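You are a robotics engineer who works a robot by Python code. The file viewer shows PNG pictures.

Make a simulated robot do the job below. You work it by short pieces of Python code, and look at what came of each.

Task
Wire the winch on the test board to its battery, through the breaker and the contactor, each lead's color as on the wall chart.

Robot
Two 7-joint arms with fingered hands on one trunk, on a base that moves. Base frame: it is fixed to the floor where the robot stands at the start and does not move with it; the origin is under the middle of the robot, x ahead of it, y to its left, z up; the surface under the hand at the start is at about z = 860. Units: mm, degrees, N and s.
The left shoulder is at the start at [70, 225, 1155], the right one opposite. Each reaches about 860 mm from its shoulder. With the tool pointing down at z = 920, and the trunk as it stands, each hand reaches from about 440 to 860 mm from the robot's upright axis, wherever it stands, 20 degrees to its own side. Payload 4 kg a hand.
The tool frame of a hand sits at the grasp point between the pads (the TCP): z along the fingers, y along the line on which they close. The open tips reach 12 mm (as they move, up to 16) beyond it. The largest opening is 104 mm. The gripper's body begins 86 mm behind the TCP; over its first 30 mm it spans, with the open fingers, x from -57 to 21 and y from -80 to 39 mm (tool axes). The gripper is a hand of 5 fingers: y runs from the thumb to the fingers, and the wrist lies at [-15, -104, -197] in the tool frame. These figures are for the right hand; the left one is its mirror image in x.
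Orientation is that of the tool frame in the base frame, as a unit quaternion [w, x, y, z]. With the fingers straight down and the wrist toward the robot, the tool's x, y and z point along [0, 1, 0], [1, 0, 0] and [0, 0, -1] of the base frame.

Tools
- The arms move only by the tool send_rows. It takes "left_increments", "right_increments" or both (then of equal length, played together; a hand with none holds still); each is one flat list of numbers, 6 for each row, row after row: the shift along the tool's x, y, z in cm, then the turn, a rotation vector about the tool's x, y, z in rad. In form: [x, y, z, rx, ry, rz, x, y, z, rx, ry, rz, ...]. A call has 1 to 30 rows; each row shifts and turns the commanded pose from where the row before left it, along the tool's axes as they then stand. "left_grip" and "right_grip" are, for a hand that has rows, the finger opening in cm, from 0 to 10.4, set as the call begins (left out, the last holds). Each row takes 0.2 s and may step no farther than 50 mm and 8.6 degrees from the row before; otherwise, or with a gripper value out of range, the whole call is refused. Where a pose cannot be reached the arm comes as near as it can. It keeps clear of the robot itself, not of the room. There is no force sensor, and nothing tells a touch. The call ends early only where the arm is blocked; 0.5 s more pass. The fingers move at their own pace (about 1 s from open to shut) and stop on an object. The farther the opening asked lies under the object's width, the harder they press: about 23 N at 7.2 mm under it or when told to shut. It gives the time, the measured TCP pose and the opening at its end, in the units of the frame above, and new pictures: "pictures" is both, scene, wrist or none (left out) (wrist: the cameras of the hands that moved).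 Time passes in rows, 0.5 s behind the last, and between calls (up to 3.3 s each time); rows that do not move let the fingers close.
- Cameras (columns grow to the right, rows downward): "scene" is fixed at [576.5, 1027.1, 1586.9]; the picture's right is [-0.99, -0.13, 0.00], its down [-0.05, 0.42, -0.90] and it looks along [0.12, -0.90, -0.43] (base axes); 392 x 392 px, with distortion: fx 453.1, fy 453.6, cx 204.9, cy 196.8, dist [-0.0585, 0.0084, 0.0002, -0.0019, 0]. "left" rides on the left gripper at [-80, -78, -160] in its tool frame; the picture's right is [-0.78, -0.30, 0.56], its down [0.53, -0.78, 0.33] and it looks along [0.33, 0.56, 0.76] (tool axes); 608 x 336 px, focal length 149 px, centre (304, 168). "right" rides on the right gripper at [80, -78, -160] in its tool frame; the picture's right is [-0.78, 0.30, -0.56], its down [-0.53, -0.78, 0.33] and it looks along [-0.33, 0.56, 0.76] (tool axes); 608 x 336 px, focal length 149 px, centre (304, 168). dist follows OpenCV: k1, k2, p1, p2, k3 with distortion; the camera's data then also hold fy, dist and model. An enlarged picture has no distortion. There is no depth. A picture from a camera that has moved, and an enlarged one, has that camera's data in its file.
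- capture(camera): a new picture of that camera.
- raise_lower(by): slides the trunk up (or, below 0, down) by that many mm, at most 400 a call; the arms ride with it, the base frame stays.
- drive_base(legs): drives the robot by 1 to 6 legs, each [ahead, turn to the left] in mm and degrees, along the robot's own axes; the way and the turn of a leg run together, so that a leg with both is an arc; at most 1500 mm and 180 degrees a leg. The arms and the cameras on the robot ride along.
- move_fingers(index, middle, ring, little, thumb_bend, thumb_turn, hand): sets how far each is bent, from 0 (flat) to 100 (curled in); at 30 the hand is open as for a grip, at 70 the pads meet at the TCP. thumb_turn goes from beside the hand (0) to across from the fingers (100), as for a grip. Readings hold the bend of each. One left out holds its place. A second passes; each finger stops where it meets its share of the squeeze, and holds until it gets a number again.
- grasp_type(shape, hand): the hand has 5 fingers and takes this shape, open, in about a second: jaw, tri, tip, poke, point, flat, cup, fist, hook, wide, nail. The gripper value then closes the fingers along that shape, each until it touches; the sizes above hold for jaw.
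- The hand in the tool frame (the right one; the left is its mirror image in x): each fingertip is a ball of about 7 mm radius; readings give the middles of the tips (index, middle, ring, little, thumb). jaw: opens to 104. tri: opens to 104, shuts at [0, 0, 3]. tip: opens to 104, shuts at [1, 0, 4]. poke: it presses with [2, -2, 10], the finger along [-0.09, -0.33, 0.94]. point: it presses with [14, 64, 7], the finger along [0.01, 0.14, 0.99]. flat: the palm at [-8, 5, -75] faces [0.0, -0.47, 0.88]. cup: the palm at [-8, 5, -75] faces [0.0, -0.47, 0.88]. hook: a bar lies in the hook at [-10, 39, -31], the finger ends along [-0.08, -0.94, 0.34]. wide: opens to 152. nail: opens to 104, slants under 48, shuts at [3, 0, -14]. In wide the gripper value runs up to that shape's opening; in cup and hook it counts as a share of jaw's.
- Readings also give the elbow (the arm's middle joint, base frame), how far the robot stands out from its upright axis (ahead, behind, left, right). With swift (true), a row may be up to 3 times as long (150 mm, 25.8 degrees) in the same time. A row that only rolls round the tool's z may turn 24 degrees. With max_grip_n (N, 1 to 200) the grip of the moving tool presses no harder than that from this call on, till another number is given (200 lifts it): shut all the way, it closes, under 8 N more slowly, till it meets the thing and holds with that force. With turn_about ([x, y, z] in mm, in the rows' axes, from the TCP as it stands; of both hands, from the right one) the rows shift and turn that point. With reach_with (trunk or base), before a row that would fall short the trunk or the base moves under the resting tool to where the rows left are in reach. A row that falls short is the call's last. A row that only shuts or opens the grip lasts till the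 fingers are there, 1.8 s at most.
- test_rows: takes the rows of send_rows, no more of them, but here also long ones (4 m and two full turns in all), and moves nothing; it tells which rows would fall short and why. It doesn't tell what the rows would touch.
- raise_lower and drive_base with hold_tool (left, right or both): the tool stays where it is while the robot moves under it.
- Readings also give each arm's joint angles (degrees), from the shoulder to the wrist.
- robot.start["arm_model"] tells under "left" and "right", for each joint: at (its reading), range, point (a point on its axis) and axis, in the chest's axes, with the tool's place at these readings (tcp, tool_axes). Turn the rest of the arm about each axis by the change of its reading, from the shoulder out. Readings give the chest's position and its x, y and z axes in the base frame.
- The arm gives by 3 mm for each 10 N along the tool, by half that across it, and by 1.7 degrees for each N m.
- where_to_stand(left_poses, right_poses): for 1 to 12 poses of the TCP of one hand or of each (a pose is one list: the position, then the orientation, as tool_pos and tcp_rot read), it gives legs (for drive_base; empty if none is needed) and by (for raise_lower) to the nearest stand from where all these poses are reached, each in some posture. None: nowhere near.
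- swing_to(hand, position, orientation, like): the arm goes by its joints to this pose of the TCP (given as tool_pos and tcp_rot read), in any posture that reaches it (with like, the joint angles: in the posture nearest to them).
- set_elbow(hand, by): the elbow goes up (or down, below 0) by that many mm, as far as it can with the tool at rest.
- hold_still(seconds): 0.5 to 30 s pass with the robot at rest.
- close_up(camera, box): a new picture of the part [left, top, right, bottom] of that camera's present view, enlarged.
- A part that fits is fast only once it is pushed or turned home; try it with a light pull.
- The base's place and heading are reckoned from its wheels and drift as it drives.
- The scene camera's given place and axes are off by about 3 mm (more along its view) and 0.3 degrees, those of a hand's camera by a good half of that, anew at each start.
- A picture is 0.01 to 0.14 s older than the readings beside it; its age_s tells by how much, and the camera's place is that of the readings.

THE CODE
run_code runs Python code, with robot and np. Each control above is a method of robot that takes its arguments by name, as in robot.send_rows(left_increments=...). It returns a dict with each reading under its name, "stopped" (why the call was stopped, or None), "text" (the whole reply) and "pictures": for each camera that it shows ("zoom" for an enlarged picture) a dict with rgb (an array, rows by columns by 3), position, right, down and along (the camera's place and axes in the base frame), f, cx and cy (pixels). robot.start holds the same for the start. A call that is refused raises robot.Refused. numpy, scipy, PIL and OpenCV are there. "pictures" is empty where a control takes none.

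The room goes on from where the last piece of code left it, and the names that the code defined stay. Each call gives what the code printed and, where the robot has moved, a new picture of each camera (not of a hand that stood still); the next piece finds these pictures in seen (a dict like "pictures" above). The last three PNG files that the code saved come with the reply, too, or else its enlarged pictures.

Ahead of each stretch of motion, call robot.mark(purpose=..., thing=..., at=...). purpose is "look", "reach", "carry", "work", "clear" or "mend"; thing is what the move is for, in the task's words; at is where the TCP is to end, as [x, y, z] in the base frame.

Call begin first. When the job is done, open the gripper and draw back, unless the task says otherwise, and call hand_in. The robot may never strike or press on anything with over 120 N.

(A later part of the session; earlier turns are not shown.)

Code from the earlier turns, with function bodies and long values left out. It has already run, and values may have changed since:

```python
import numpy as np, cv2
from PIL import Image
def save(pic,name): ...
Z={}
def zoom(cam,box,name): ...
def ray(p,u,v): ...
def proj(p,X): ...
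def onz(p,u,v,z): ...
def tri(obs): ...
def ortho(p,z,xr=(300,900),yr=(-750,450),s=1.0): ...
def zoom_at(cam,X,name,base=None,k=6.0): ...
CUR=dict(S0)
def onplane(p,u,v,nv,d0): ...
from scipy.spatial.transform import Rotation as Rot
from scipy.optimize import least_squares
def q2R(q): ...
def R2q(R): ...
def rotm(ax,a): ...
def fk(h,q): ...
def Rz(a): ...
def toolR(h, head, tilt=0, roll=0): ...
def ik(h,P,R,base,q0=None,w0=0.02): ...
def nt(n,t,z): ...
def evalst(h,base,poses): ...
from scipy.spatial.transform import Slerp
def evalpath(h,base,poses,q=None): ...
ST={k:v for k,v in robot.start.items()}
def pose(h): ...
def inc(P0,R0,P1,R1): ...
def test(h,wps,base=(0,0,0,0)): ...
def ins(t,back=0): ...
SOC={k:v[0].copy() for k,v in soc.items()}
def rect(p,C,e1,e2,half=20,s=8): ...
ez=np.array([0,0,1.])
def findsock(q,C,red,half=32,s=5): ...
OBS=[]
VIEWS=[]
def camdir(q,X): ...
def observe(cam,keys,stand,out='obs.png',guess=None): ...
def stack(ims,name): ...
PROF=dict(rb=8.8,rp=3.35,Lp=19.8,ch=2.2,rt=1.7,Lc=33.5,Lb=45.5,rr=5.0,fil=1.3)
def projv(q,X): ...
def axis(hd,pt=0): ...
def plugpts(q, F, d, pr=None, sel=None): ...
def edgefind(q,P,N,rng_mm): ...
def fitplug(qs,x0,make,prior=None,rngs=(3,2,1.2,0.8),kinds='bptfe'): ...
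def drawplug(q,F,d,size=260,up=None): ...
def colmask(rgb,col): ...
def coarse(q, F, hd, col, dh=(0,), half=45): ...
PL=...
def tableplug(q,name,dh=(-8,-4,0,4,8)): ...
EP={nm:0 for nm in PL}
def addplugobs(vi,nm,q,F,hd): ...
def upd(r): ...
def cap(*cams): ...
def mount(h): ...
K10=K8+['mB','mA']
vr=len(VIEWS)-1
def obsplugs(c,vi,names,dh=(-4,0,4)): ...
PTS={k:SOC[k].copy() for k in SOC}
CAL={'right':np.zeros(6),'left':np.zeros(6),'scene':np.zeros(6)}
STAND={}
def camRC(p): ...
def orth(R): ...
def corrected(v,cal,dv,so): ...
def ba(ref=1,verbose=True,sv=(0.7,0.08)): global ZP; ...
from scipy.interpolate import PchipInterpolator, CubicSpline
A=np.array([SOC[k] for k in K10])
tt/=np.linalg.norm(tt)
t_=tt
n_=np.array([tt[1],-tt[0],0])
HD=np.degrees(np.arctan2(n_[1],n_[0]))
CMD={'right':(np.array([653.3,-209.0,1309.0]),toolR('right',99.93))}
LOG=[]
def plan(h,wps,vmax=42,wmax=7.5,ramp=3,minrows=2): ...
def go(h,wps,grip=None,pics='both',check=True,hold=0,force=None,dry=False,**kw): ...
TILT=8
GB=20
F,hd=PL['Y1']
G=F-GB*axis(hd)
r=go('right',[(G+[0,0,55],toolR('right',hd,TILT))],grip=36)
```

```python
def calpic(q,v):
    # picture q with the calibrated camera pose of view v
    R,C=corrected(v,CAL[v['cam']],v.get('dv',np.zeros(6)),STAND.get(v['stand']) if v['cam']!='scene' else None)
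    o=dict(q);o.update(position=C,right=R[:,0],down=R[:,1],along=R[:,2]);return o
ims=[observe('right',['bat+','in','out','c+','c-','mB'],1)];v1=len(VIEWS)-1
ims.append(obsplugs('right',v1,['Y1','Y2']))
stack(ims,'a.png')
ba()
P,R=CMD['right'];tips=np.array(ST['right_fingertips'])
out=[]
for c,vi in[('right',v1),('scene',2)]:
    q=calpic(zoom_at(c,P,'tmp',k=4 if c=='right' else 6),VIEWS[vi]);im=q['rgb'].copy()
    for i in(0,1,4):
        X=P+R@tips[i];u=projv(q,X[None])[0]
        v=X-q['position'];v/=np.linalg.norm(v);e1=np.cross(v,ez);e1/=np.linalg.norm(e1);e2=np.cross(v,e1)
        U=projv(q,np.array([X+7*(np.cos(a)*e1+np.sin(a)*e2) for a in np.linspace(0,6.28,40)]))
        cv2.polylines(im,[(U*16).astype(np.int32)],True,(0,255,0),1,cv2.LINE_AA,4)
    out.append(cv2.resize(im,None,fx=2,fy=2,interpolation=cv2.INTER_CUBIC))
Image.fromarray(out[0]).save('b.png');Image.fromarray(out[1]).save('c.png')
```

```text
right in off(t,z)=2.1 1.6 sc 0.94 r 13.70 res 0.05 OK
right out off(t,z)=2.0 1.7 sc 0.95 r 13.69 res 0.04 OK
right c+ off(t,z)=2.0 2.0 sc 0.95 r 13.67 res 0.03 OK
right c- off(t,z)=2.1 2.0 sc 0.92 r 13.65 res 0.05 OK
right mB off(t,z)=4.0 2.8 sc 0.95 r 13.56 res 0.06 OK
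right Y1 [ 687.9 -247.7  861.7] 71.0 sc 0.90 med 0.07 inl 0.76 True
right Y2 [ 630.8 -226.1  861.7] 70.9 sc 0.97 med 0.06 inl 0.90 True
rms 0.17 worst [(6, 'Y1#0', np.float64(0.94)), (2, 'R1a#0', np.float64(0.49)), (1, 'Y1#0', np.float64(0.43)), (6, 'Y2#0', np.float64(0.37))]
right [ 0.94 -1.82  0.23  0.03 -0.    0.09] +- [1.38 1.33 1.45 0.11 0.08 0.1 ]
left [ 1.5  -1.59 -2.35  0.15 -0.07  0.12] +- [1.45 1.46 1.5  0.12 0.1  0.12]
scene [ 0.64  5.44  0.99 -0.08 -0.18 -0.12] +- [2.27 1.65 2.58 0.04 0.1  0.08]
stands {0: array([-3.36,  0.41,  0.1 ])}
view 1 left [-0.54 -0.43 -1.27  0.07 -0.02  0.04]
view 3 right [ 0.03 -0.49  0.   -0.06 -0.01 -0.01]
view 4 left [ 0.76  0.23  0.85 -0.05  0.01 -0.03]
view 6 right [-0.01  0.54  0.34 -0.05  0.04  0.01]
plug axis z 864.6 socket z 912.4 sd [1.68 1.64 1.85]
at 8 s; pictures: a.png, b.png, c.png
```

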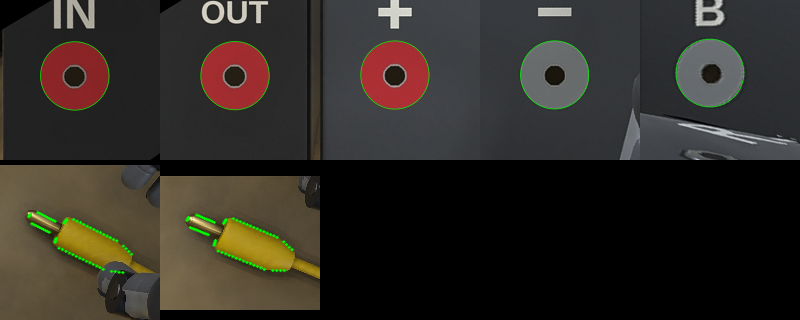

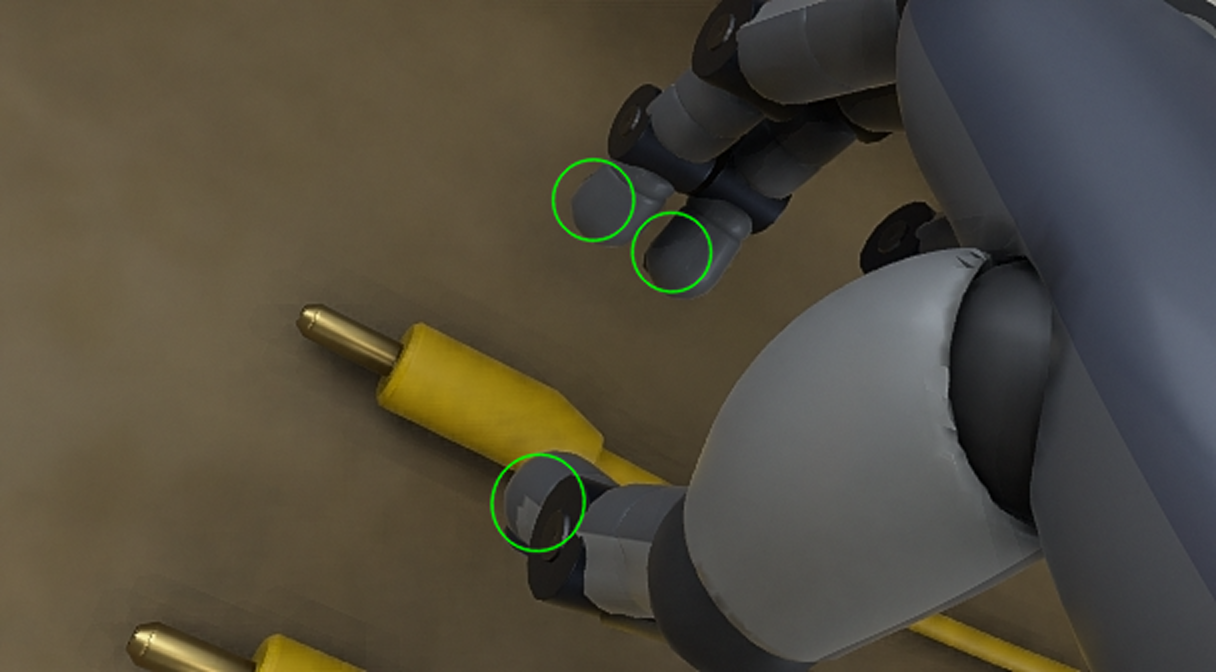

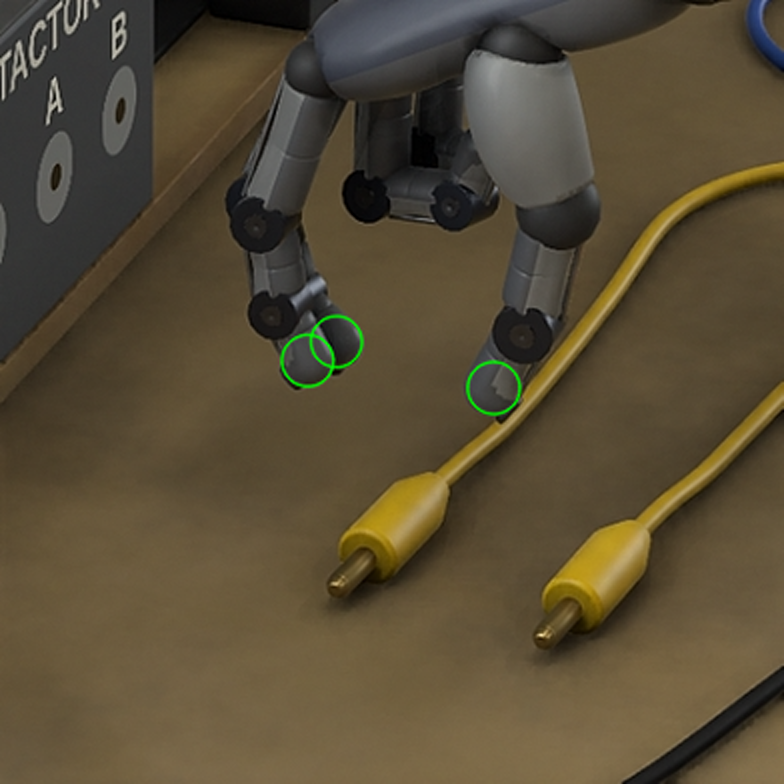

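```python
OBS[:]=[o for o in OBS if not(o['v']==v1 and o['k']=='Y1#0')]
q=calpic(Z['%d_Y2'%v1],VIEWS[v1]);qs=calpic(Z['2_Y2'],VIEWS[2]);q0=calpic(Z['0_Y2'],VIEWS[0]);q1=calpic(Z['1_Y2'],VIEWS[1])
hd=PL['Y2'][1];F=PTS['Y2#0']+15*axis(hd)
mk=lambda x:(x[:3],axis(x[3],x[4]))
x,med,inl=fitplug([q,qs,q0,q1],[*F,hd,0],mk);print(x,med,inl)
d=axis(x[3],x[4]);F=x[:3]
v=q['position']-F;v/=np.linalg.norm(v);e1=np.cross(d,v);e1/=np.linalg.norm(e1)
im=rect(q,F-12*d,d,e1,40,14)[280:840].copy()
for s in range(-50,25,5): cv2.line(im,(int((s+12+40)*14),0),(int((s+12+40)*14),20 if s%10 else 40),(255,255,255),1)
P,N,K=plugpts(q,F,d)
for p in P:
    o=q['position'];nv=np.cross(d,e1);X=o+(p-o)*((F-o)@nv)/((p-o)@nv)-(F-12*d)
    cv2.circle(im,(int(((X@d+40)*14)*16),int(((X@e1+40)*14-280)*16)),24,(0,255,0),-1,cv2.LINE_AA,4)
Image.fromarray(im).save('a.png');print('view angle to axis',np.degrees(np.arccos(v@d)))
```

```text
[ 632.  -226.5  864.8   71.2    1.1] 0.11622247077221362 0.7686567164179104
view angle to axis 79.94410303464576
at 8 s; pictures: a.png
```

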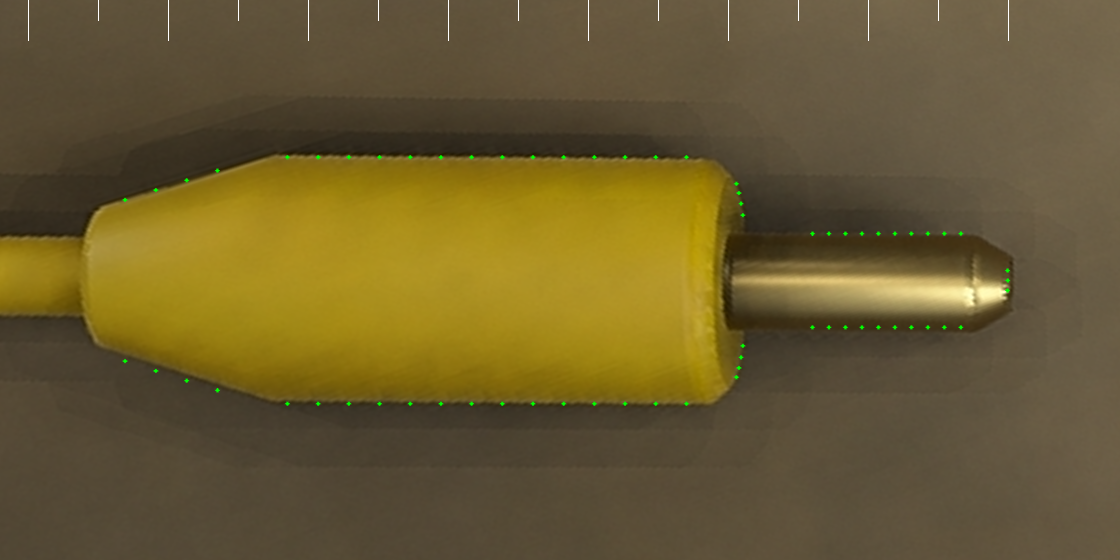

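```python
PROF.update(rb=8.75,Lc=32.5,Lb=45,Lp=20,ch=2.5,rt=1.8)
TILT=6
def grip(h,mm,n=1,pics='both',force=None):
    a={h+'_increments':[0.]*6*n,h+'_grip':mm/10}
    if pics:a['pictures']=pics
    if force:a['max_grip_n']=force
    r=upd(robot.send_rows(**a));Pm,Rm=pose(h);LOG.append(dict(cmd=CMD[h],meas=(Pm,Rm)))
    print('t',r['t'],'meas-cmd',Pm-CMD[h][0],'open',r[h+'_opening'],'tips',r[h+'_fingertips'][:2],r[h+'_fingertips'][4],r[h+'_bend']);return r
hd=71.0;F=PTS['Y1#0']+15*axis(hd);G=F-GB*axis(hd)+[0.4,0.4,0];G[2]=ZP+4.1;print(G)
r=go('right',[(G,toolR('right',hd,TILT))],vmax=22,ramp=2,pics=None)
r=grip('right',8)
def look(X,name='b.png',cams=('right','scene'),k=4):
    out=[]
    for c in cams:
        q=zoom_at(c,X,'look_'+c,k=k if c!='scene' else 6);im=q['rgb'];s=672/im.shape[0]
        out.append(cv2.resize(im,None,fx=s,fy=s,interpolation=cv2.INTER_CUBIC))
    Image.fromarray(np.hstack(out)).save(name)
look(G)
```

```text
[ 682.9 -265.4  868.7]
rows 4 t 9.0 meas [ 683.  -267.6  870.7] meas-cmd [ 0.1 -2.2  2. ] rot [-0.16, -0.45, -0.02] open 38.0 q [39.0, 68.4, -64.1, 108.8, -152.0, 60.2, -94.4]
 tips [[9.1, 25.2, 3.7], [-8.4, 24.3, 2.8]] [0.0, -25.9, 3.1] chest z 1256.6
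t 9.7 meas-cmd [ 0.6 -2.3  1.8] open 17.5 tips [[9.3, 15.0, 3.9], [-9.1, 14.9, 3.0]] [-0.1, -12.6, 1.5] [64.0, 65.0, 95.0, 97.0, 64.0, 100.0]
at 10 s; pictures: scene, right, b.png
```

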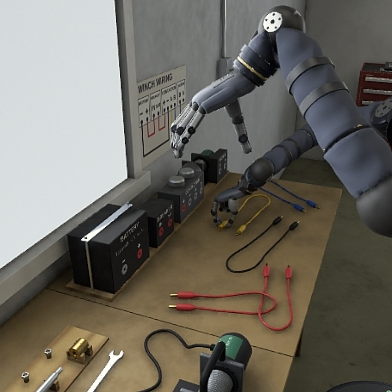

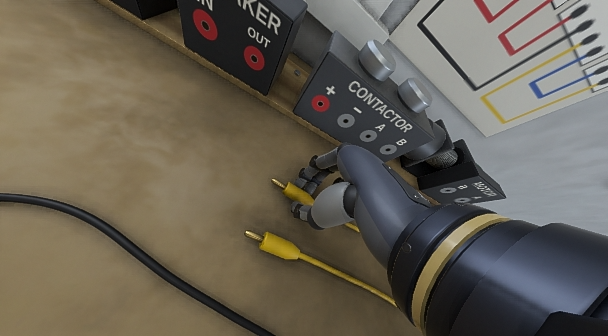

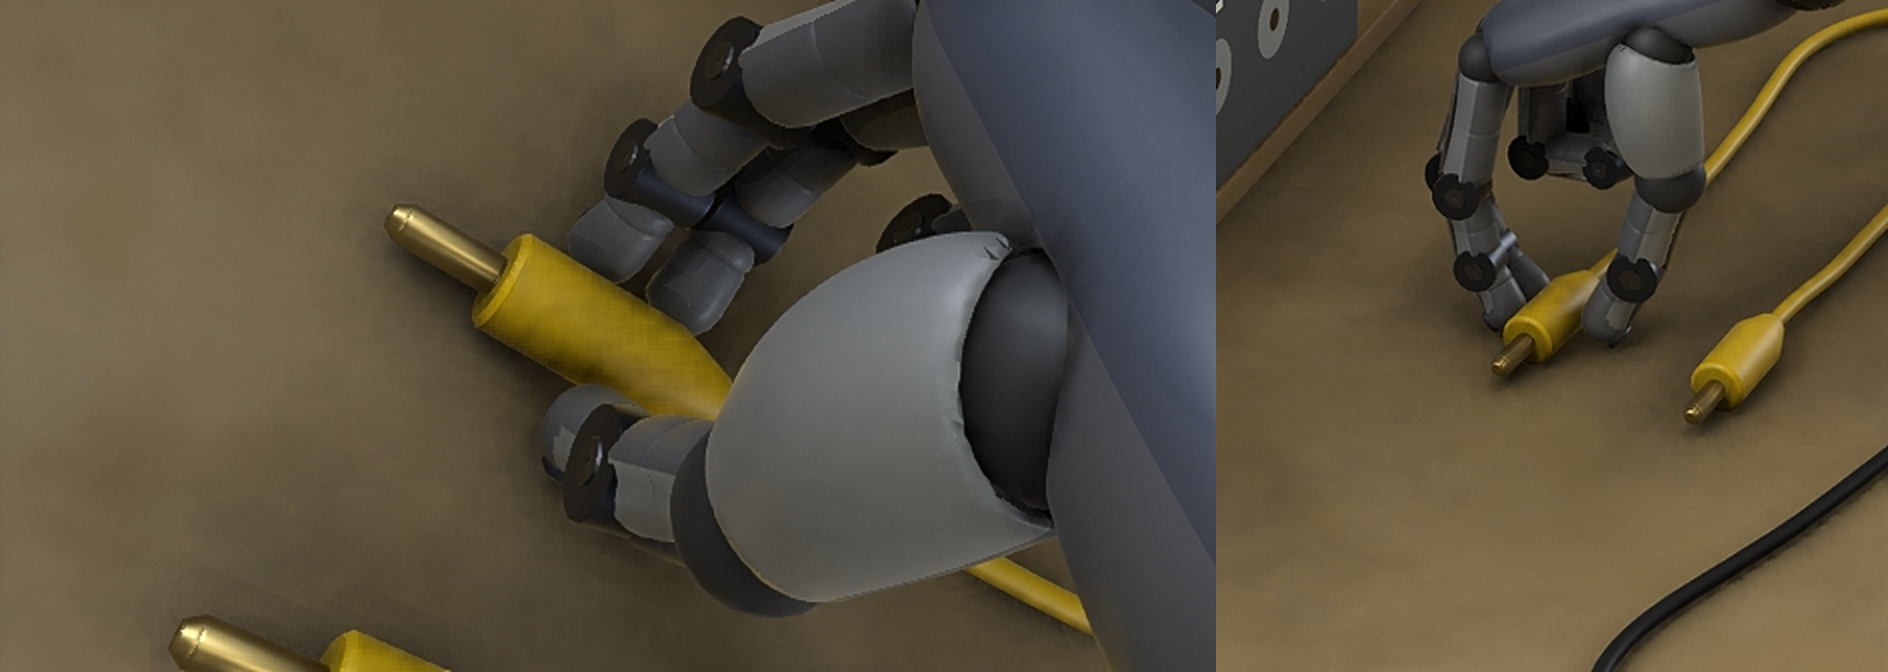

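```python
ims=[observe('right',['in','out','c+','c-','cA','cB','mB'],1)];v2=len(VIEWS)-1
ims.append(obsplugs('right',v2,['Y2']));EP['Y1']+=1
ba()
def inhand(vi,F0,hd,pt=0,scene=True,kinds='bptfe',rngs=(3,2,1.2,0.8)):
    qs=[calpic(zoom_at('right',F0,'ih_r'),VIEWS[vi])]
    if scene: qs.append(calpic(zoom_at('scene',F0,'ih_s'),VIEWS[2]))
    x,med,inl=fitplug(qs,[*F0,hd,pt],lambda x:(x[:3],axis(x[3],x[4])),kinds=kinds,rngs=rngs)
    print('plug F',x[:3],'hd %.1f pitch %.1f med %.2f inl %.2f'%(x[3],x[4],med,inl))
    return x,np.hstack([drawplug(q,x[:3],axis(x[3],x[4]),520) for q in qs])
x,im=inhand(v2,F,71);ims.append(im);stack(ims,'a.png')
P,R=CMD['right'];Pm,Rm=pose('right');print('in tool (cmd)',R.T@(x[:3]-P),'(meas)',Rm.T@(x[:3]-Pm))
RI=toolR('right',HD,TILT)
pre=SOC['mA']-(GB+20+60)*n_+[0,0,4.5]
go('right',[(G+[-2,-6,45],toolR('right',66,TILT)),(pre-10*n_+[0,0,22]+120*t_,toolR('right',8,TILT)),(pre,RI)],dry=True,vmax=35)
```

```text
right in off(t,z)=1.7 -3.9 sc 0.93 r 13.76 res 0.04 OK
right out off(t,z)=1.2 -3.8 sc 0.93 r 13.76 res 0.04 OK
right c+ off(t,z)=0.3 -3.6 sc 0.94 r 13.73 res 0.03 OK
right c- off(t,z)=-0.0 -3.5 sc 0.91 r 13.73 res 0.03 OK
right cA off(t,z)=-0.3 -3.4 sc 0.90 r 13.71 res 0.02 OK
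right cB off(t,z)=-0.6 -3.4 sc 0.90 r 13.70 res 0.01 OK
right mB off(t,z)=-1.2 -3.0 sc 0.94 r 13.63 res 0.03 OK
right Y2 [ 630.5 -226.1  861.7] 70.8 sc 0.95 med 0.07 inl 1.00 True
rms 0.12 worst [(2, 'R1a#0', np.float64(0.48)), (1, 'R1a#0', np.float64(0.29)), (3, 'Y2#0', np.float64(0.27)), (3, 'K2#0', np.float64(0.27))]
right [ 1.59 -1.84  0.48  0.02 -0.03  0.07] +- [1.35 1.28 1.42 0.1  0.08 0.1 ]
left [ 1.32 -1.6  -2.16  0.15 -0.08  0.11] +- [1.42 1.44 1.48 0.12 0.09 0.11]
scene [ 0.35  5.93 -0.94 -0.08 -0.19 -0.14] +- [2.25 1.63 2.31 0.04 0.1  0.08]
stands {0: array([-3.53,  0.31,  0.1 ])}
view 3 right [-0.01 -0.53  0.01 -0.05 -0.01 -0.01]
view 4 left [ 0.66  0.22  0.81 -0.05  0.01 -0.03]
view 6 right [-0.18  0.6   0.84 -0.06  0.   -0.02]
view 7 right [ 0.38 -0.05 -0.49  0.    0.03  0.02]
plug axis z 863.5 socket z 911.3 sd [1.53 1.52 1.72]
plug F [ 692.2 -250.7  862.4] hd 75.2 pitch 0.6 med 0.31 inl 0.49
in tool (cmd) [16.2  4.1  8.1] (meas) [17.9  2.6 10.1]
17 every row is in reach
right fingertips at the last pose, as now bent (base frame): [[628.0, -669.0, 913.0], [610.0, -665.0, 912.0], [594.0, -638.0, 969.0], [583.0, -634.0, 975.0], [625.0, -641.0, 914.0]]
at 10 s; pictures: scene, a.png
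```

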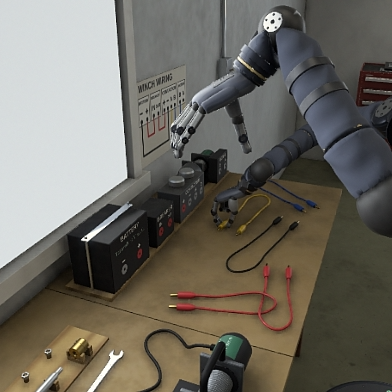

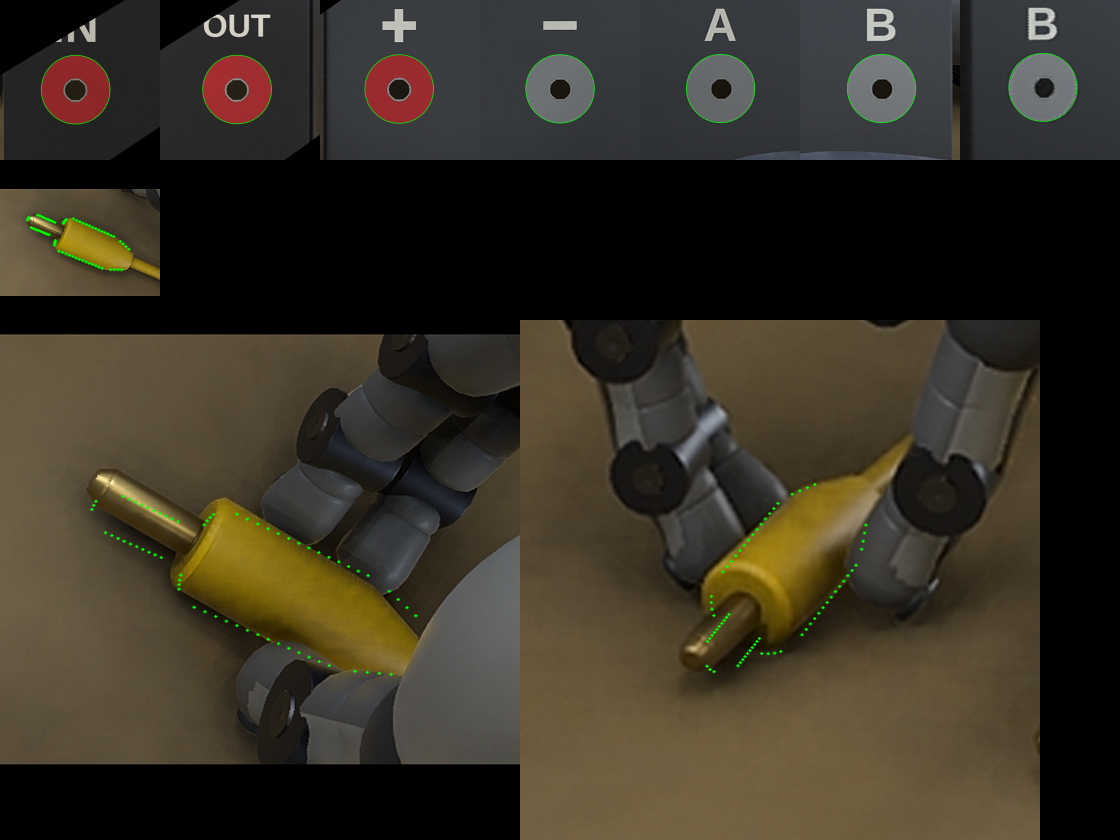

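```python
rng=np.random.default_rng(0)
def multifit(qs,x0,make,sd,prior=None,n=30,kinds='bptfe'):
    res=[]
    for i in range(n):
        xi=np.array(x0,float)+(rng.normal(size=len(x0))*sd if i else 0)
        try: x,med,inl=fitplug(qs,xi,make,prior,rngs=(2.5,1.5,0.9),kinds=kinds)
        except Exception as e: continue
        sc=0;cnt=0
        for q in qs:
            P,N,K=plugpts(q,*make(x));e,nn,ok,s=edgefind(q,P,N,0.9);d=np.abs(((projv(q,P)-e)*nn).sum(1))/s
            sc+=(np.exp(-(d/0.35)**2)*ok).sum();cnt+=len(d)
        res.append((sc/cnt,x,med))
        if i==n//2: res.sort(key=lambda a:-a[0]);x0=res[0][1];sd=np.array(sd)*0.5
    res.sort(key=lambda a:-a[0]);return res[0][1],res[0][2],res[0][0]
def inhand(vi,F0,hd,pt=0,scene=True,kinds='bptfe',prior=None,n=30):
    qs=[calpic(zoom_at('right',F0,'ih_r'),VIEWS[vi])]
    if scene: qs.append(calpic(zoom_at('scene',F0,'ih_s'),VIEWS[2]))
    x,med,sc=multifit(qs,[*F0,hd,pt],lambda x:(x[:3],axis(x[3],x[4])),[2,2,2,4,4],prior,n,kinds)
    print('plug F',x[:3],'hd %.1f pitch %.1f med %.2f score %.2f'%(x[3],x[4],med,sc))
    return x,np.hstack([drawplug(q,x[:3],axis(x[3],x[4]),520) for q in qs])
import time;t0=time.time()
x,im=inhand(v2,F,71);stack([im],'a.png');print(time.time()-t0)
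print('in tool (cmd)',R.T@(x[:3]-P),'(meas)',Rm.T@(x[:3]-Pm))
```

```text
plug F [ 693.8 -249.1  864.1] hd 71.7 pitch 4.2 med 0.12 score 0.74
17.07274603843689
in tool (cmd) [18.4  5.   6.6] (meas) [20.2  3.6  8.6]
at 10 s; pictures: a.png
```

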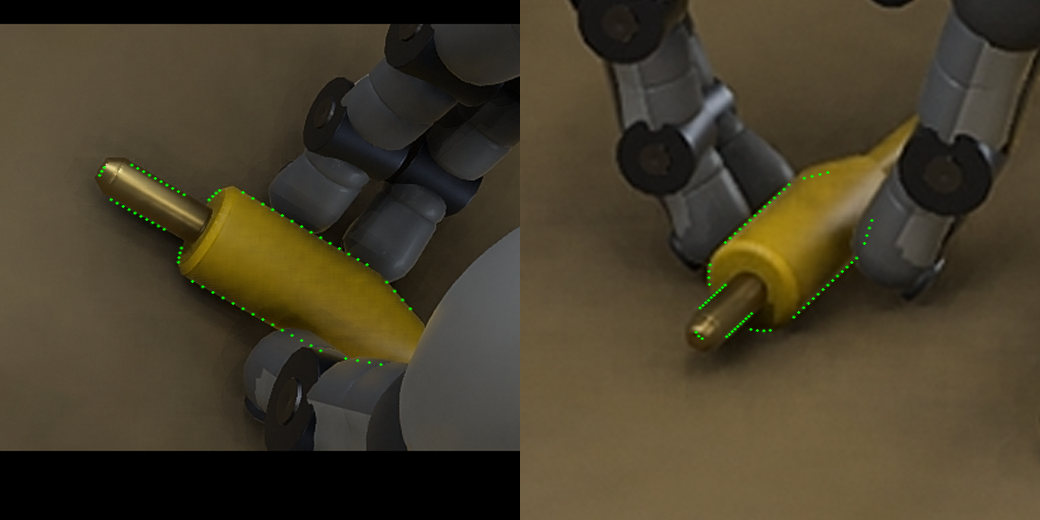

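```python
RI=toolR('right',HD,3)
pre=SOC['mA']-(GB+20+60)*n_+[0,0,7]
robot.mark(purpose='carry',thing='yellow lead to motor A',at=[float(x) for x in pre+80*n_])
r=go('right',[(G+[-2,-6,45],toolR('right',66,TILT)),(pre-10*n_+[0,0,22]+120*t_,toolR('right',8,4)),(pre,RI)],vmax=35)
look(pre+20*n_)
```

```text
rows 17 t 13.5 meas [ 622.  -651.4  918. ] meas-cmd [-1.2 -0.1 -0.2] rot [-0.2, 0.02, -0.07] open 14.5 q [38.5, 80.4, -54.7, 69.9, -129.4, 80.5, -68.6]
 tips [[8.6, 13.8, 3.0], [-9.0, 14.3, 2.8]] [-0.1, -12.6, 1.5] chest z 1255.5
at 13 s; pictures: scene, right, b.png
```

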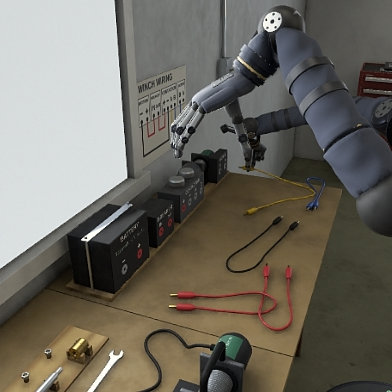

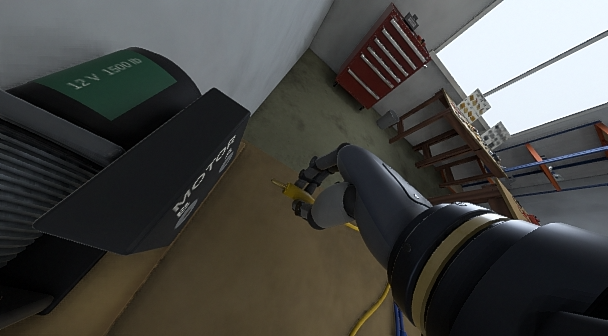

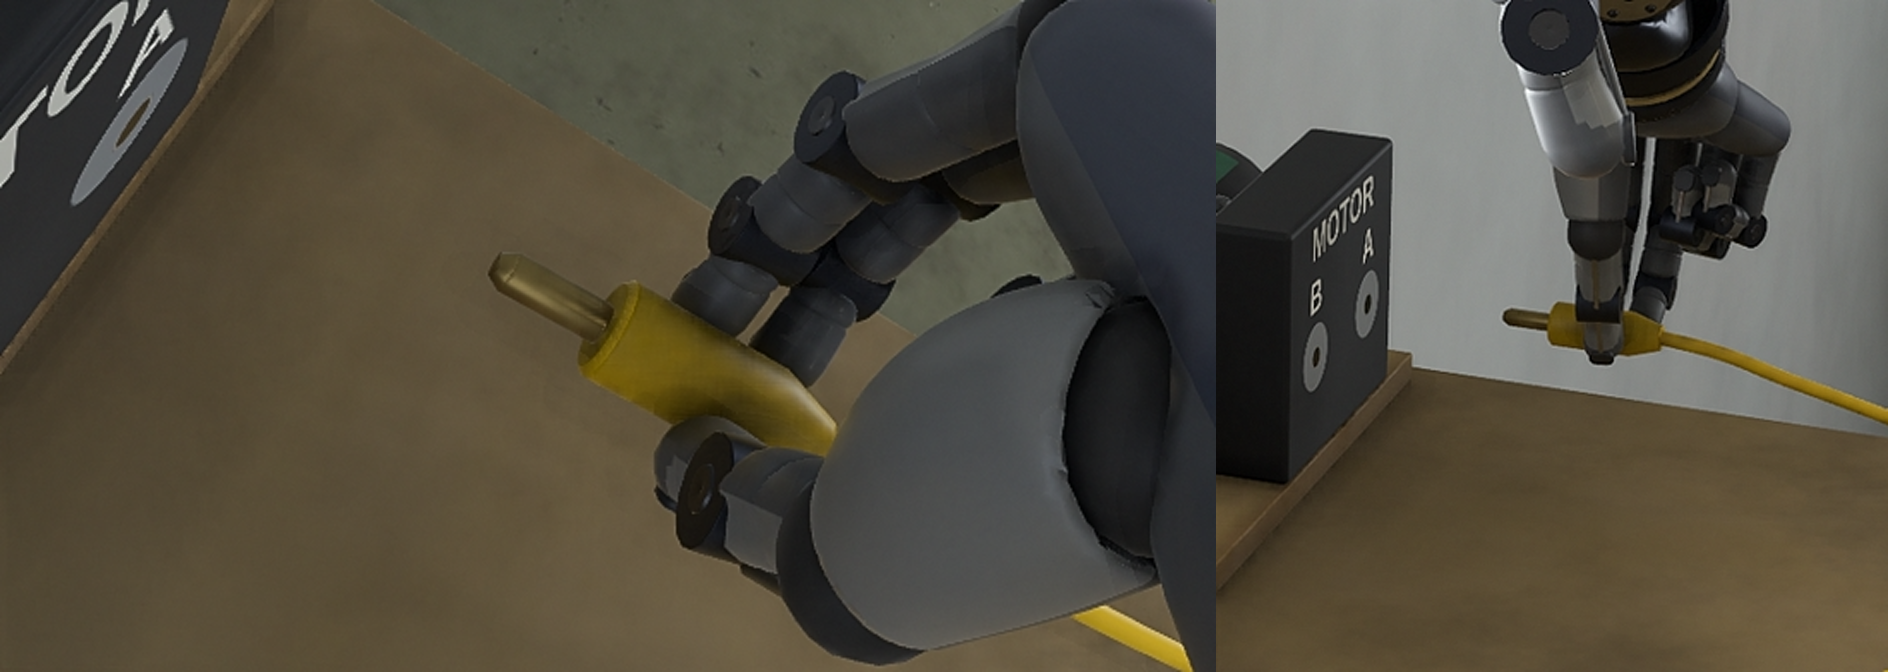

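```python
ims=[observe('right',['mB','mA'],1)];v3=len(VIEWS)-1
for nm in['B1','B2','Y2']: EP[nm]+=1
ba()
P,R=CMD['right'];F0=P+R@[19.5,1,6]
x,im=inhand(v3,F0,HD,2,n=16);ims.append(im);stack(ims,'a.png')
def rel(x,k):
    d=axis(x[3],x[4]);T=x[:3]+20*d-SOC[k];print('tip rel socket n,t,z: %.1f %.1f %.1f   yaw %.1f pitch %.1f'%(T@n_,T@t_,T[2],x[3]-HD,x[4]));return T
rel(x,'mA');print('in tool',R.T@(x[:3]-P))
q=zoom('scene',[235,155,345,265],'b')
```

```text
right mB off(t,z)=-6.7 12.2 sc 0.37 r 13.24 res 1.08 rejected
right mA off(t,z)=2.7 13.2 sc 0.36 r 13.44 res 1.17 rejected
rms 0.12 worst [(2, 'R1a#0', np.float64(0.48)), (1, 'R1a#0', np.float64(0.29)), (3, 'Y2#0', np.float64(0.27)), (3, 'K2#0', np.float64(0.27))]
right [ 1.59 -1.84  0.49  0.02 -0.03  0.07] +- [1.35 1.28 1.42 0.1  0.08 0.1 ]
left [ 1.32 -1.6  -2.15  0.15 -0.08  0.11] +- [1.42 1.44 1.48 0.12 0.09 0.11]
scene [ 0.35  5.93 -0.94 -0.08 -0.19 -0.14] +- [2.25 1.63 2.31 0.04 0.1  0.08]
stands {0: array([-3.53,  0.31,  0.1 ])}
view 4 left [ 0.66  0.22  0.81 -0.05  0.01 -0.03]
view 6 right [-0.18  0.6   0.84 -0.06  0.   -0.02]
view 7 right [ 0.38 -0.05 -0.49  0.    0.03  0.02]
view 8 right [-0. -0. -0.  0. -0. -0.]
plug axis z 863.5 socket z 911.3 sd [1.53 1.52 1.72]
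plug F [ 645.6 -664.1  911.6] hd -13.4 pitch 0.3 med 0.09 score 0.64
tip rel socket n,t,z: -55.1 -6.8 0.5   yaw 0.6 pitch 0.3
in tool [24.5  7.   7.9]
at 13 s; pictures: a.png, b.png
```

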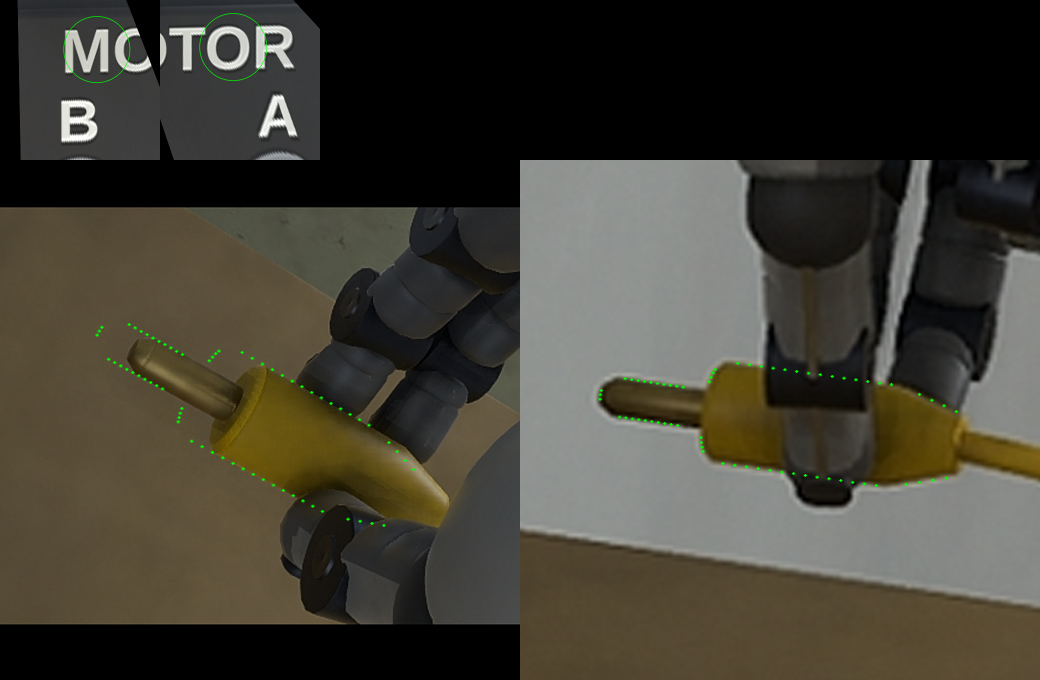

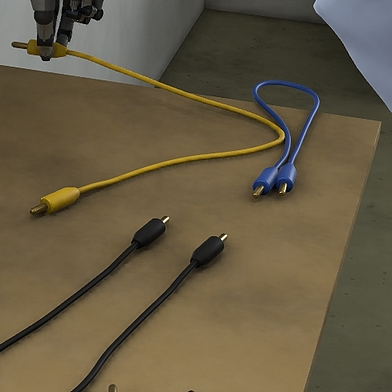

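```python
VIEWS.pop()
ims=[observe('right',['mB','mA'],1,guess=lambda k:SOC[k]-6.3*n_)];v3=len(VIEWS)-1
stack(ims,'a.png')
```

```text
right mB off(t,z)=3.3 -4.6 sc 0.86 r 13.86 res 0.13 OK
right mA off(t,z)=2.8 -2.7 sc 0.88 r 13.67 res 0.12 OK
at 13 s; pictures: a.png
```

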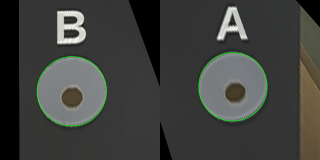

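```python
ba()
x,im=inhand(v3,F0,HD,2,n=16);stack([im],'a.png');rel(x,'mA');print('in tool',R.T@(x[:3]-P))
for k in K10: print(k,SOC[k],'n %.1f t %.1f'%(SOC[k]@n_,SOC[k]@t_))
```

```text
rms 0.12 worst [(2, 'R1a#0', np.float64(0.49)), (3, 'K2#0', np.float64(0.3)), (3, 'Y2#0', np.float64(0.29)), (1, 'R1a#0', np.float64(0.28))]
right [-0.84 -1.86 -1.53 -0.04  0.01  0.18] +- [1.   0.88 1.24 0.09 0.07 0.08]
left [ 0.18 -0.17 -2.14  0.21 -0.06  0.21] +- [1.33 1.32 1.41 0.12 0.09 0.1 ]
scene [-0.84  6.15 -1.13 -0.09 -0.08 -0.08] +- [2.23 1.62 2.29 0.03 0.08 0.08]
stands {0: array([-3.31,  1.07,  0.11])}
view 4 left [ 0.45  0.28  0.96 -0.04 -0.   -0.03]
view 6 right [-0.02  1.15  0.47 -0.08  0.01 -0.03]
view 7 right [ 0.64  0.47 -0.99 -0.01  0.05  0.02]
view 8 right [-0.38 -0.51 -0.28  0.01 -0.01  0.03]
plug axis z 864.6 socket z 912.3 sd [0.78 0.78 1.67]
plug F [ 642.9 -661.7  912.1] hd -14.1 pitch -0.1 med 0.08 score 0.79
tip rel socket n,t,z: -54.5 -8.3 -0.2   yaw -0.0 pitch -0.1
in tool [21.3  5.2  7.3]
bat- [908.9  89.2 912.3] n 860.0 t 307.5
bat+ [889.2  10.9 912.3] n 859.9 t 226.8
in [ 857.3 -115.9  912.3] n 859.7 t 96.1
out [ 842.5 -174.5  912.3] n 859.7 t 35.6
c+ [ 816.7 -277.   912.3] n 859.6 t -70.1
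c- [ 804.5 -325.8  912.3] n 859.5 t -120.4
cA [ 792.2 -374.4  912.3] n 859.4 t -170.5
cB [ 780.  -423.3  912.3] n 859.5 t -221.0
mB [ 731.9 -613.3  912.3] n 859.1 t -417.0
mA [ 717.2 -671.7  912.3] n 859.0 t -477.2
at 13 s; pictures: a.png
```

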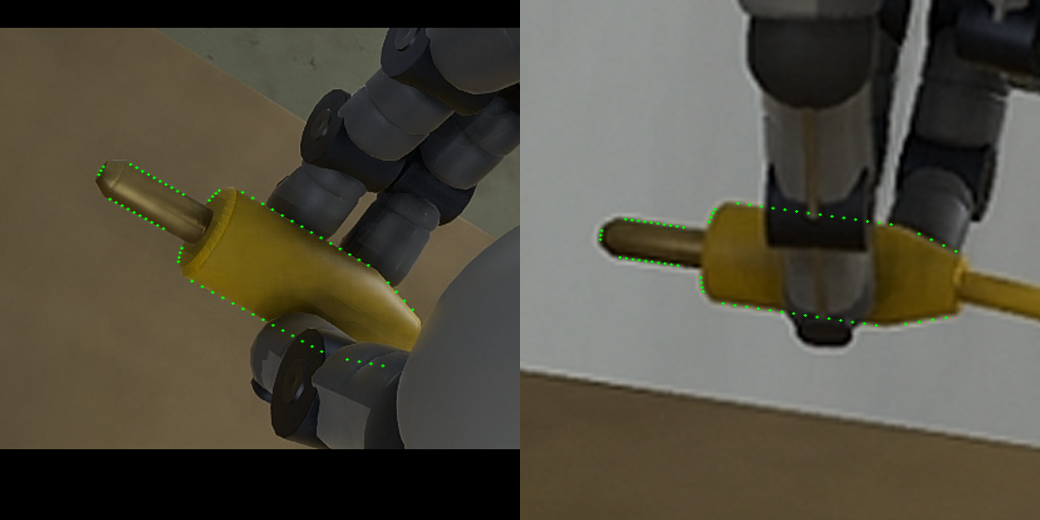

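```python
T=x[:3]+20*axis(x[3],x[4]);TIP=R.T@(T-P)
tgt=P+(SOC['mA']-5.5*n_-T)
r=go('right',[(tgt-18*n_,R),(tgt,R)],vmax=18,ramp=2)
look(tgt+30*n_)
VIEWS.append(dict(cam='right',stand=1,pic={k:a for k,a in CUR['right'].items() if k!='rgb'},P=pose('right')[0],R=pose('right')[1]));VIEWS[-1]['RC']=(orth(camRC(CUR['right'])[0]),camRC(CUR['right'])[1]);vt=VIEWS.pop()
def scenecheck(k,F0,hd,pt):
    q=calpic(zoom_at('scene',F0+15*n_,'sc'),VIEWS[2]);v=F0-q['position'];v/=np.linalg.norm(v)
    e2=np.cross(v,n_);e2/=np.linalg.norm(e2);e2*=np.sign(e2[2])
    mk=lambda y:(F0+y[0]*n_+y[1]*e2,axis(hd,y[2]))
    y,med,sc=multifit([q],[0,0,pt],mk,[1.5,1.5,2],n=10);F,d=mk(y)
    T=F+20*d-SOC[k];print('scene: shift along n %.1f, across %.1f (dir %s), pitch %.1f score %.2f | tip rel socket n %.1f across %.1f'%(y[0],y[1],np.round([e2@t_,e2[2]],2).tolist(),y[2],sc,T@n_,T@e2))
    return y,drawplug(q,F,d,600)
y,im=scenecheck('mA',x[:3]+tgt-P,x[3],x[4]);stack([im],'a.png')
```

```text
rows 5 t 14.7 meas [ 673.2 -655.1  919. ] meas-cmd [0.5 0.1 0.5] rot [0.04, 0.11, -0.06] open 14.5 q [50.9, 69.6, -58.2, 53.6, -134.8, 81.3, -76.9]
 tips [[8.6, 13.8, 3.0], [-9.0, 14.3, 2.8]] [-0.1, -12.6, 1.5] chest z 1256.0
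scene: shift along n 1.8, across -0.6 (dir [-0.38, 0.92]), pitch -0.1 score 0.77 | tip rel socket n -3.7 across -0.7
at 15 s; pictures: scene, right, b.png, a.png
```

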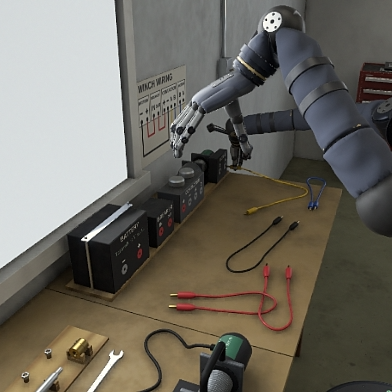

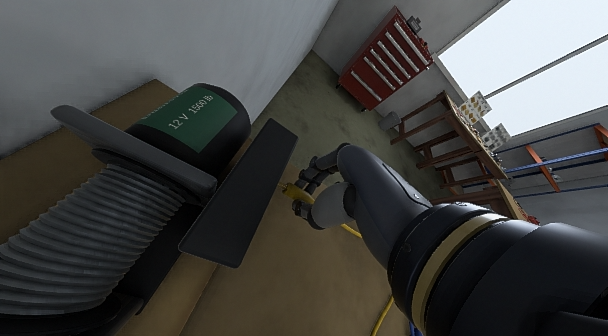

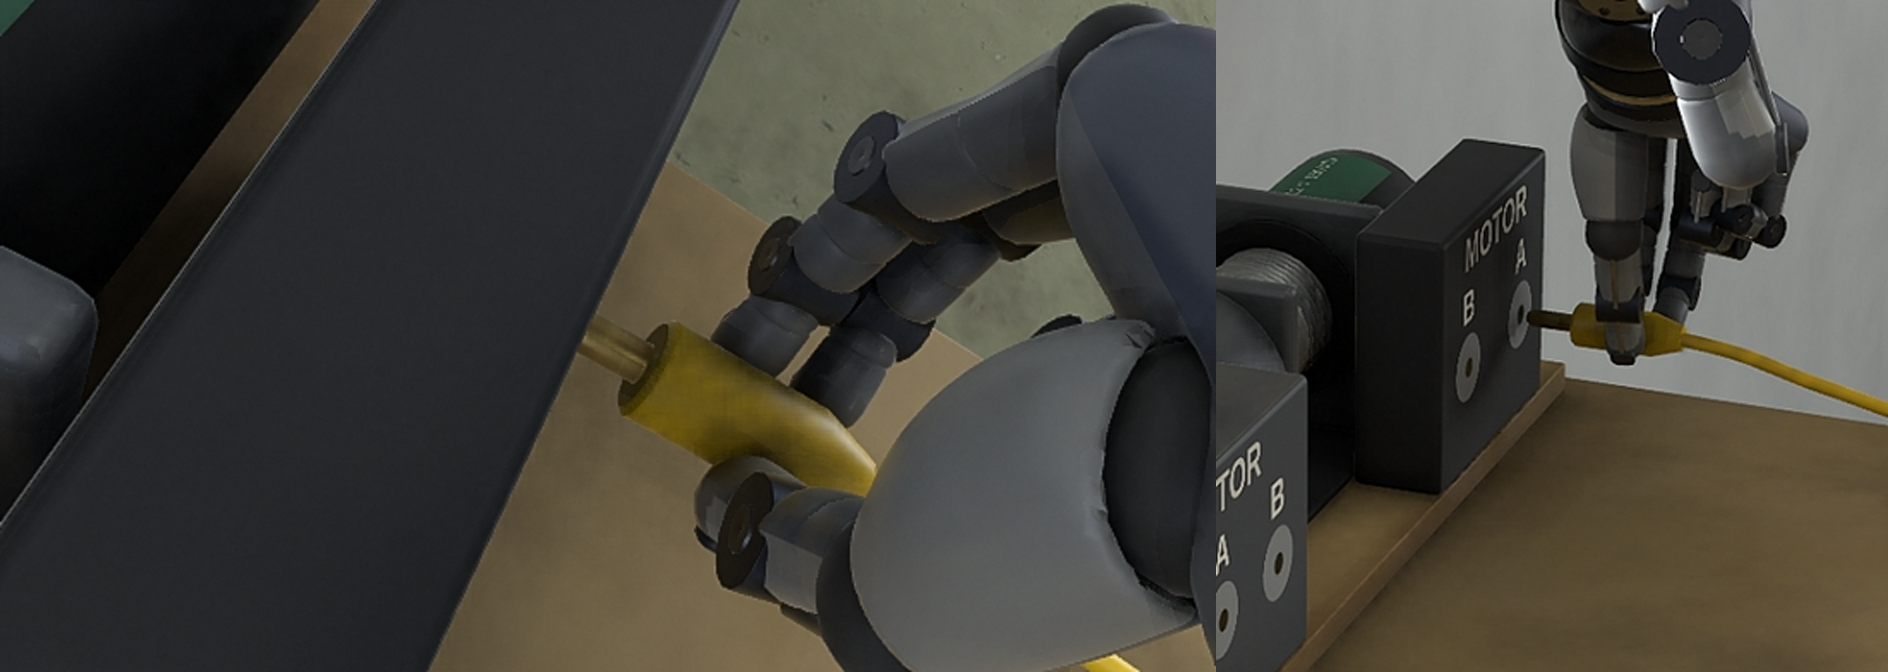

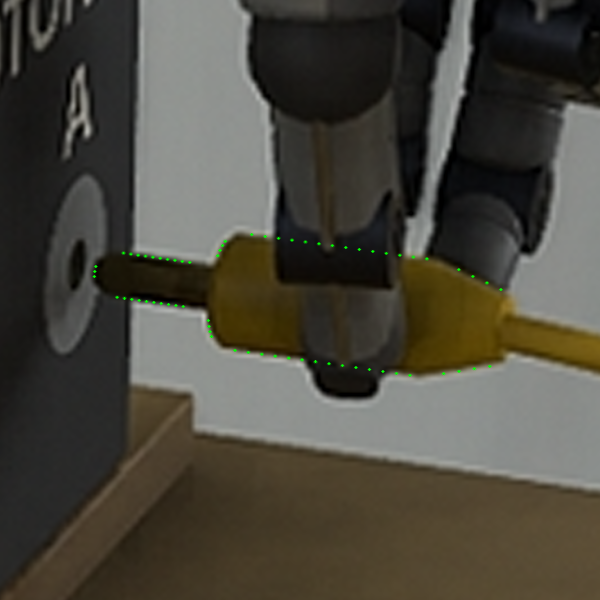

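```python
P,R=CMD['right'];Fpre=x[:3]+tgt-(tgt-(SOC['mA']-5.5*n_-T))+1.8*n_
end=P+25*n_+[0,0,0.5]
robot.mark(purpose='work',thing='press yellow plug into motor A',at=[float(a) for a in end])
r=go('right',[(P+4*n_+[0,0,0.5],R),(end,R)],vmax=6,ramp=1.5)
look(end+20*n_)
y,im=scenecheck('mA',SOC['mA']-1.5*n_,HD,0);stack([im],'a.png')
```

```text
rows 6 t 16.4 meas [ 692.  -661.9  918.9] meas-cmd [-5.  -0.6 -0.1] rot [-0.03, 0.46, -0.18] open 14.3 q [55.7, 64.0, -58.6, 43.2, -137.7, 79.8, -81.8]
 tips [[8.1, 13.6, 2.5], [-10.9, 14.1, 2.4]] [-2.5, -11.7, 1.8] chest z 1256.3
scene: shift along n -4.7, across 0.2 (dir [-0.38, 0.92]), pitch -1.5 score 0.48 | tip rel socket n 13.8 across -0.3
at 16 s; pictures: scene, right, b.png, a.png
```

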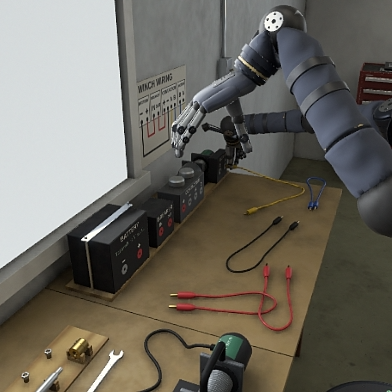

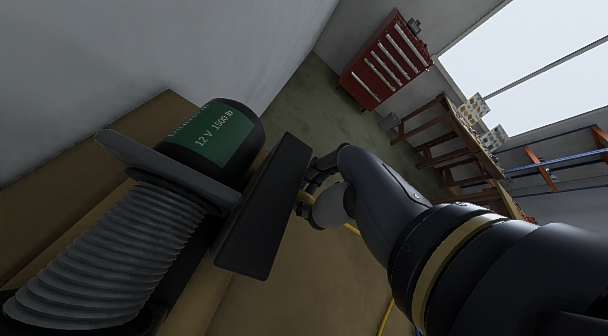

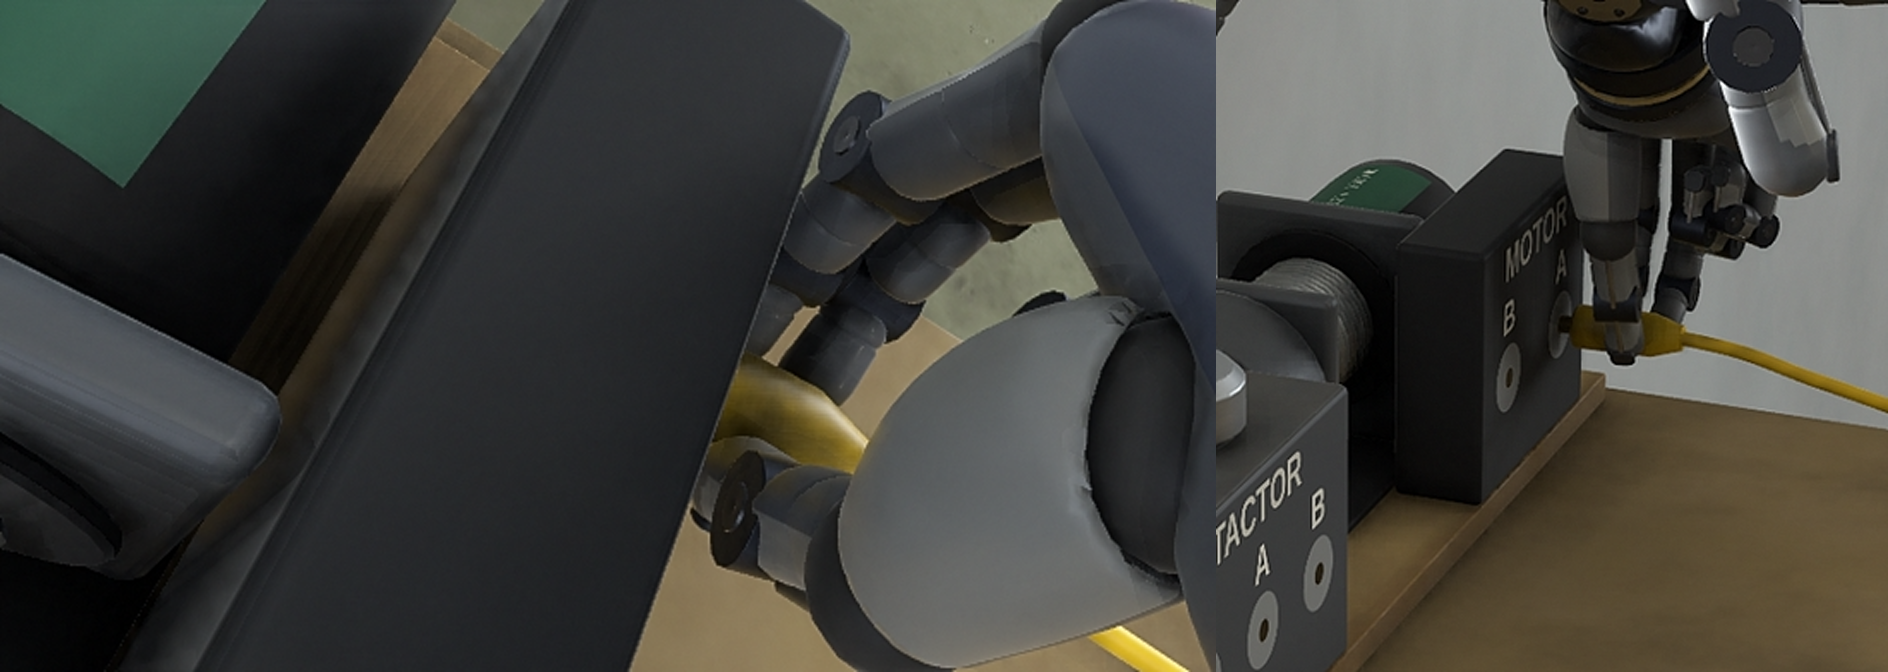

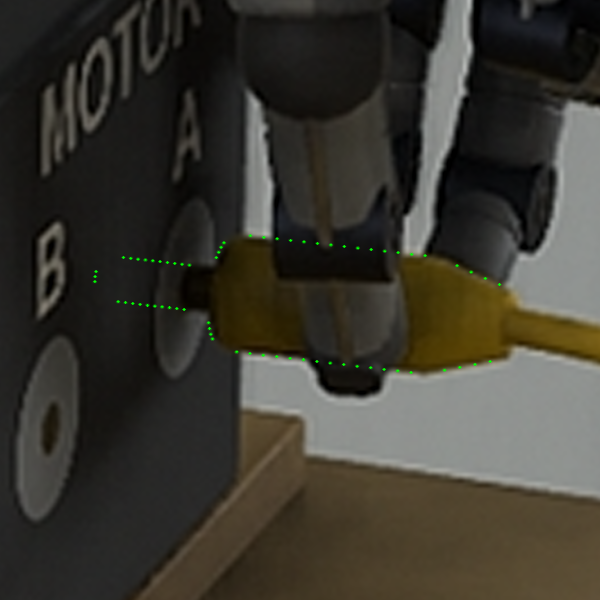

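```python
qa=Z['sc']
P,R=CMD['right']
r=go('right',[(P+4*n_,R)],vmax=2.5,ramp=1)
y,im=scenecheck('mA',SOC['mA']-3*n_,HD,0);stack([im],'a.png')
```

```text
rows 3 t 17.5 meas [ 693.6 -662.7  918.8] meas-cmd [-7.2 -0.5 -0.2] rot [-0.14, 0.48, -0.3] open 13.4 q [56.5, 63.0, -58.8, 41.1, -138.2, 79.4, -82.7]
 tips [[8.1, 13.6, 2.5], [-9.1, 13.0, 3.3]] [-3.1, -12.4, 2.6] chest z 1255.4
scene: shift along n -2.5, across 0.4 (dir [-0.38, 0.92]), pitch -1.6 score 0.49 | tip rel socket n 14.5 across -0.2
at 17 s; pictures: scene, a.png
```

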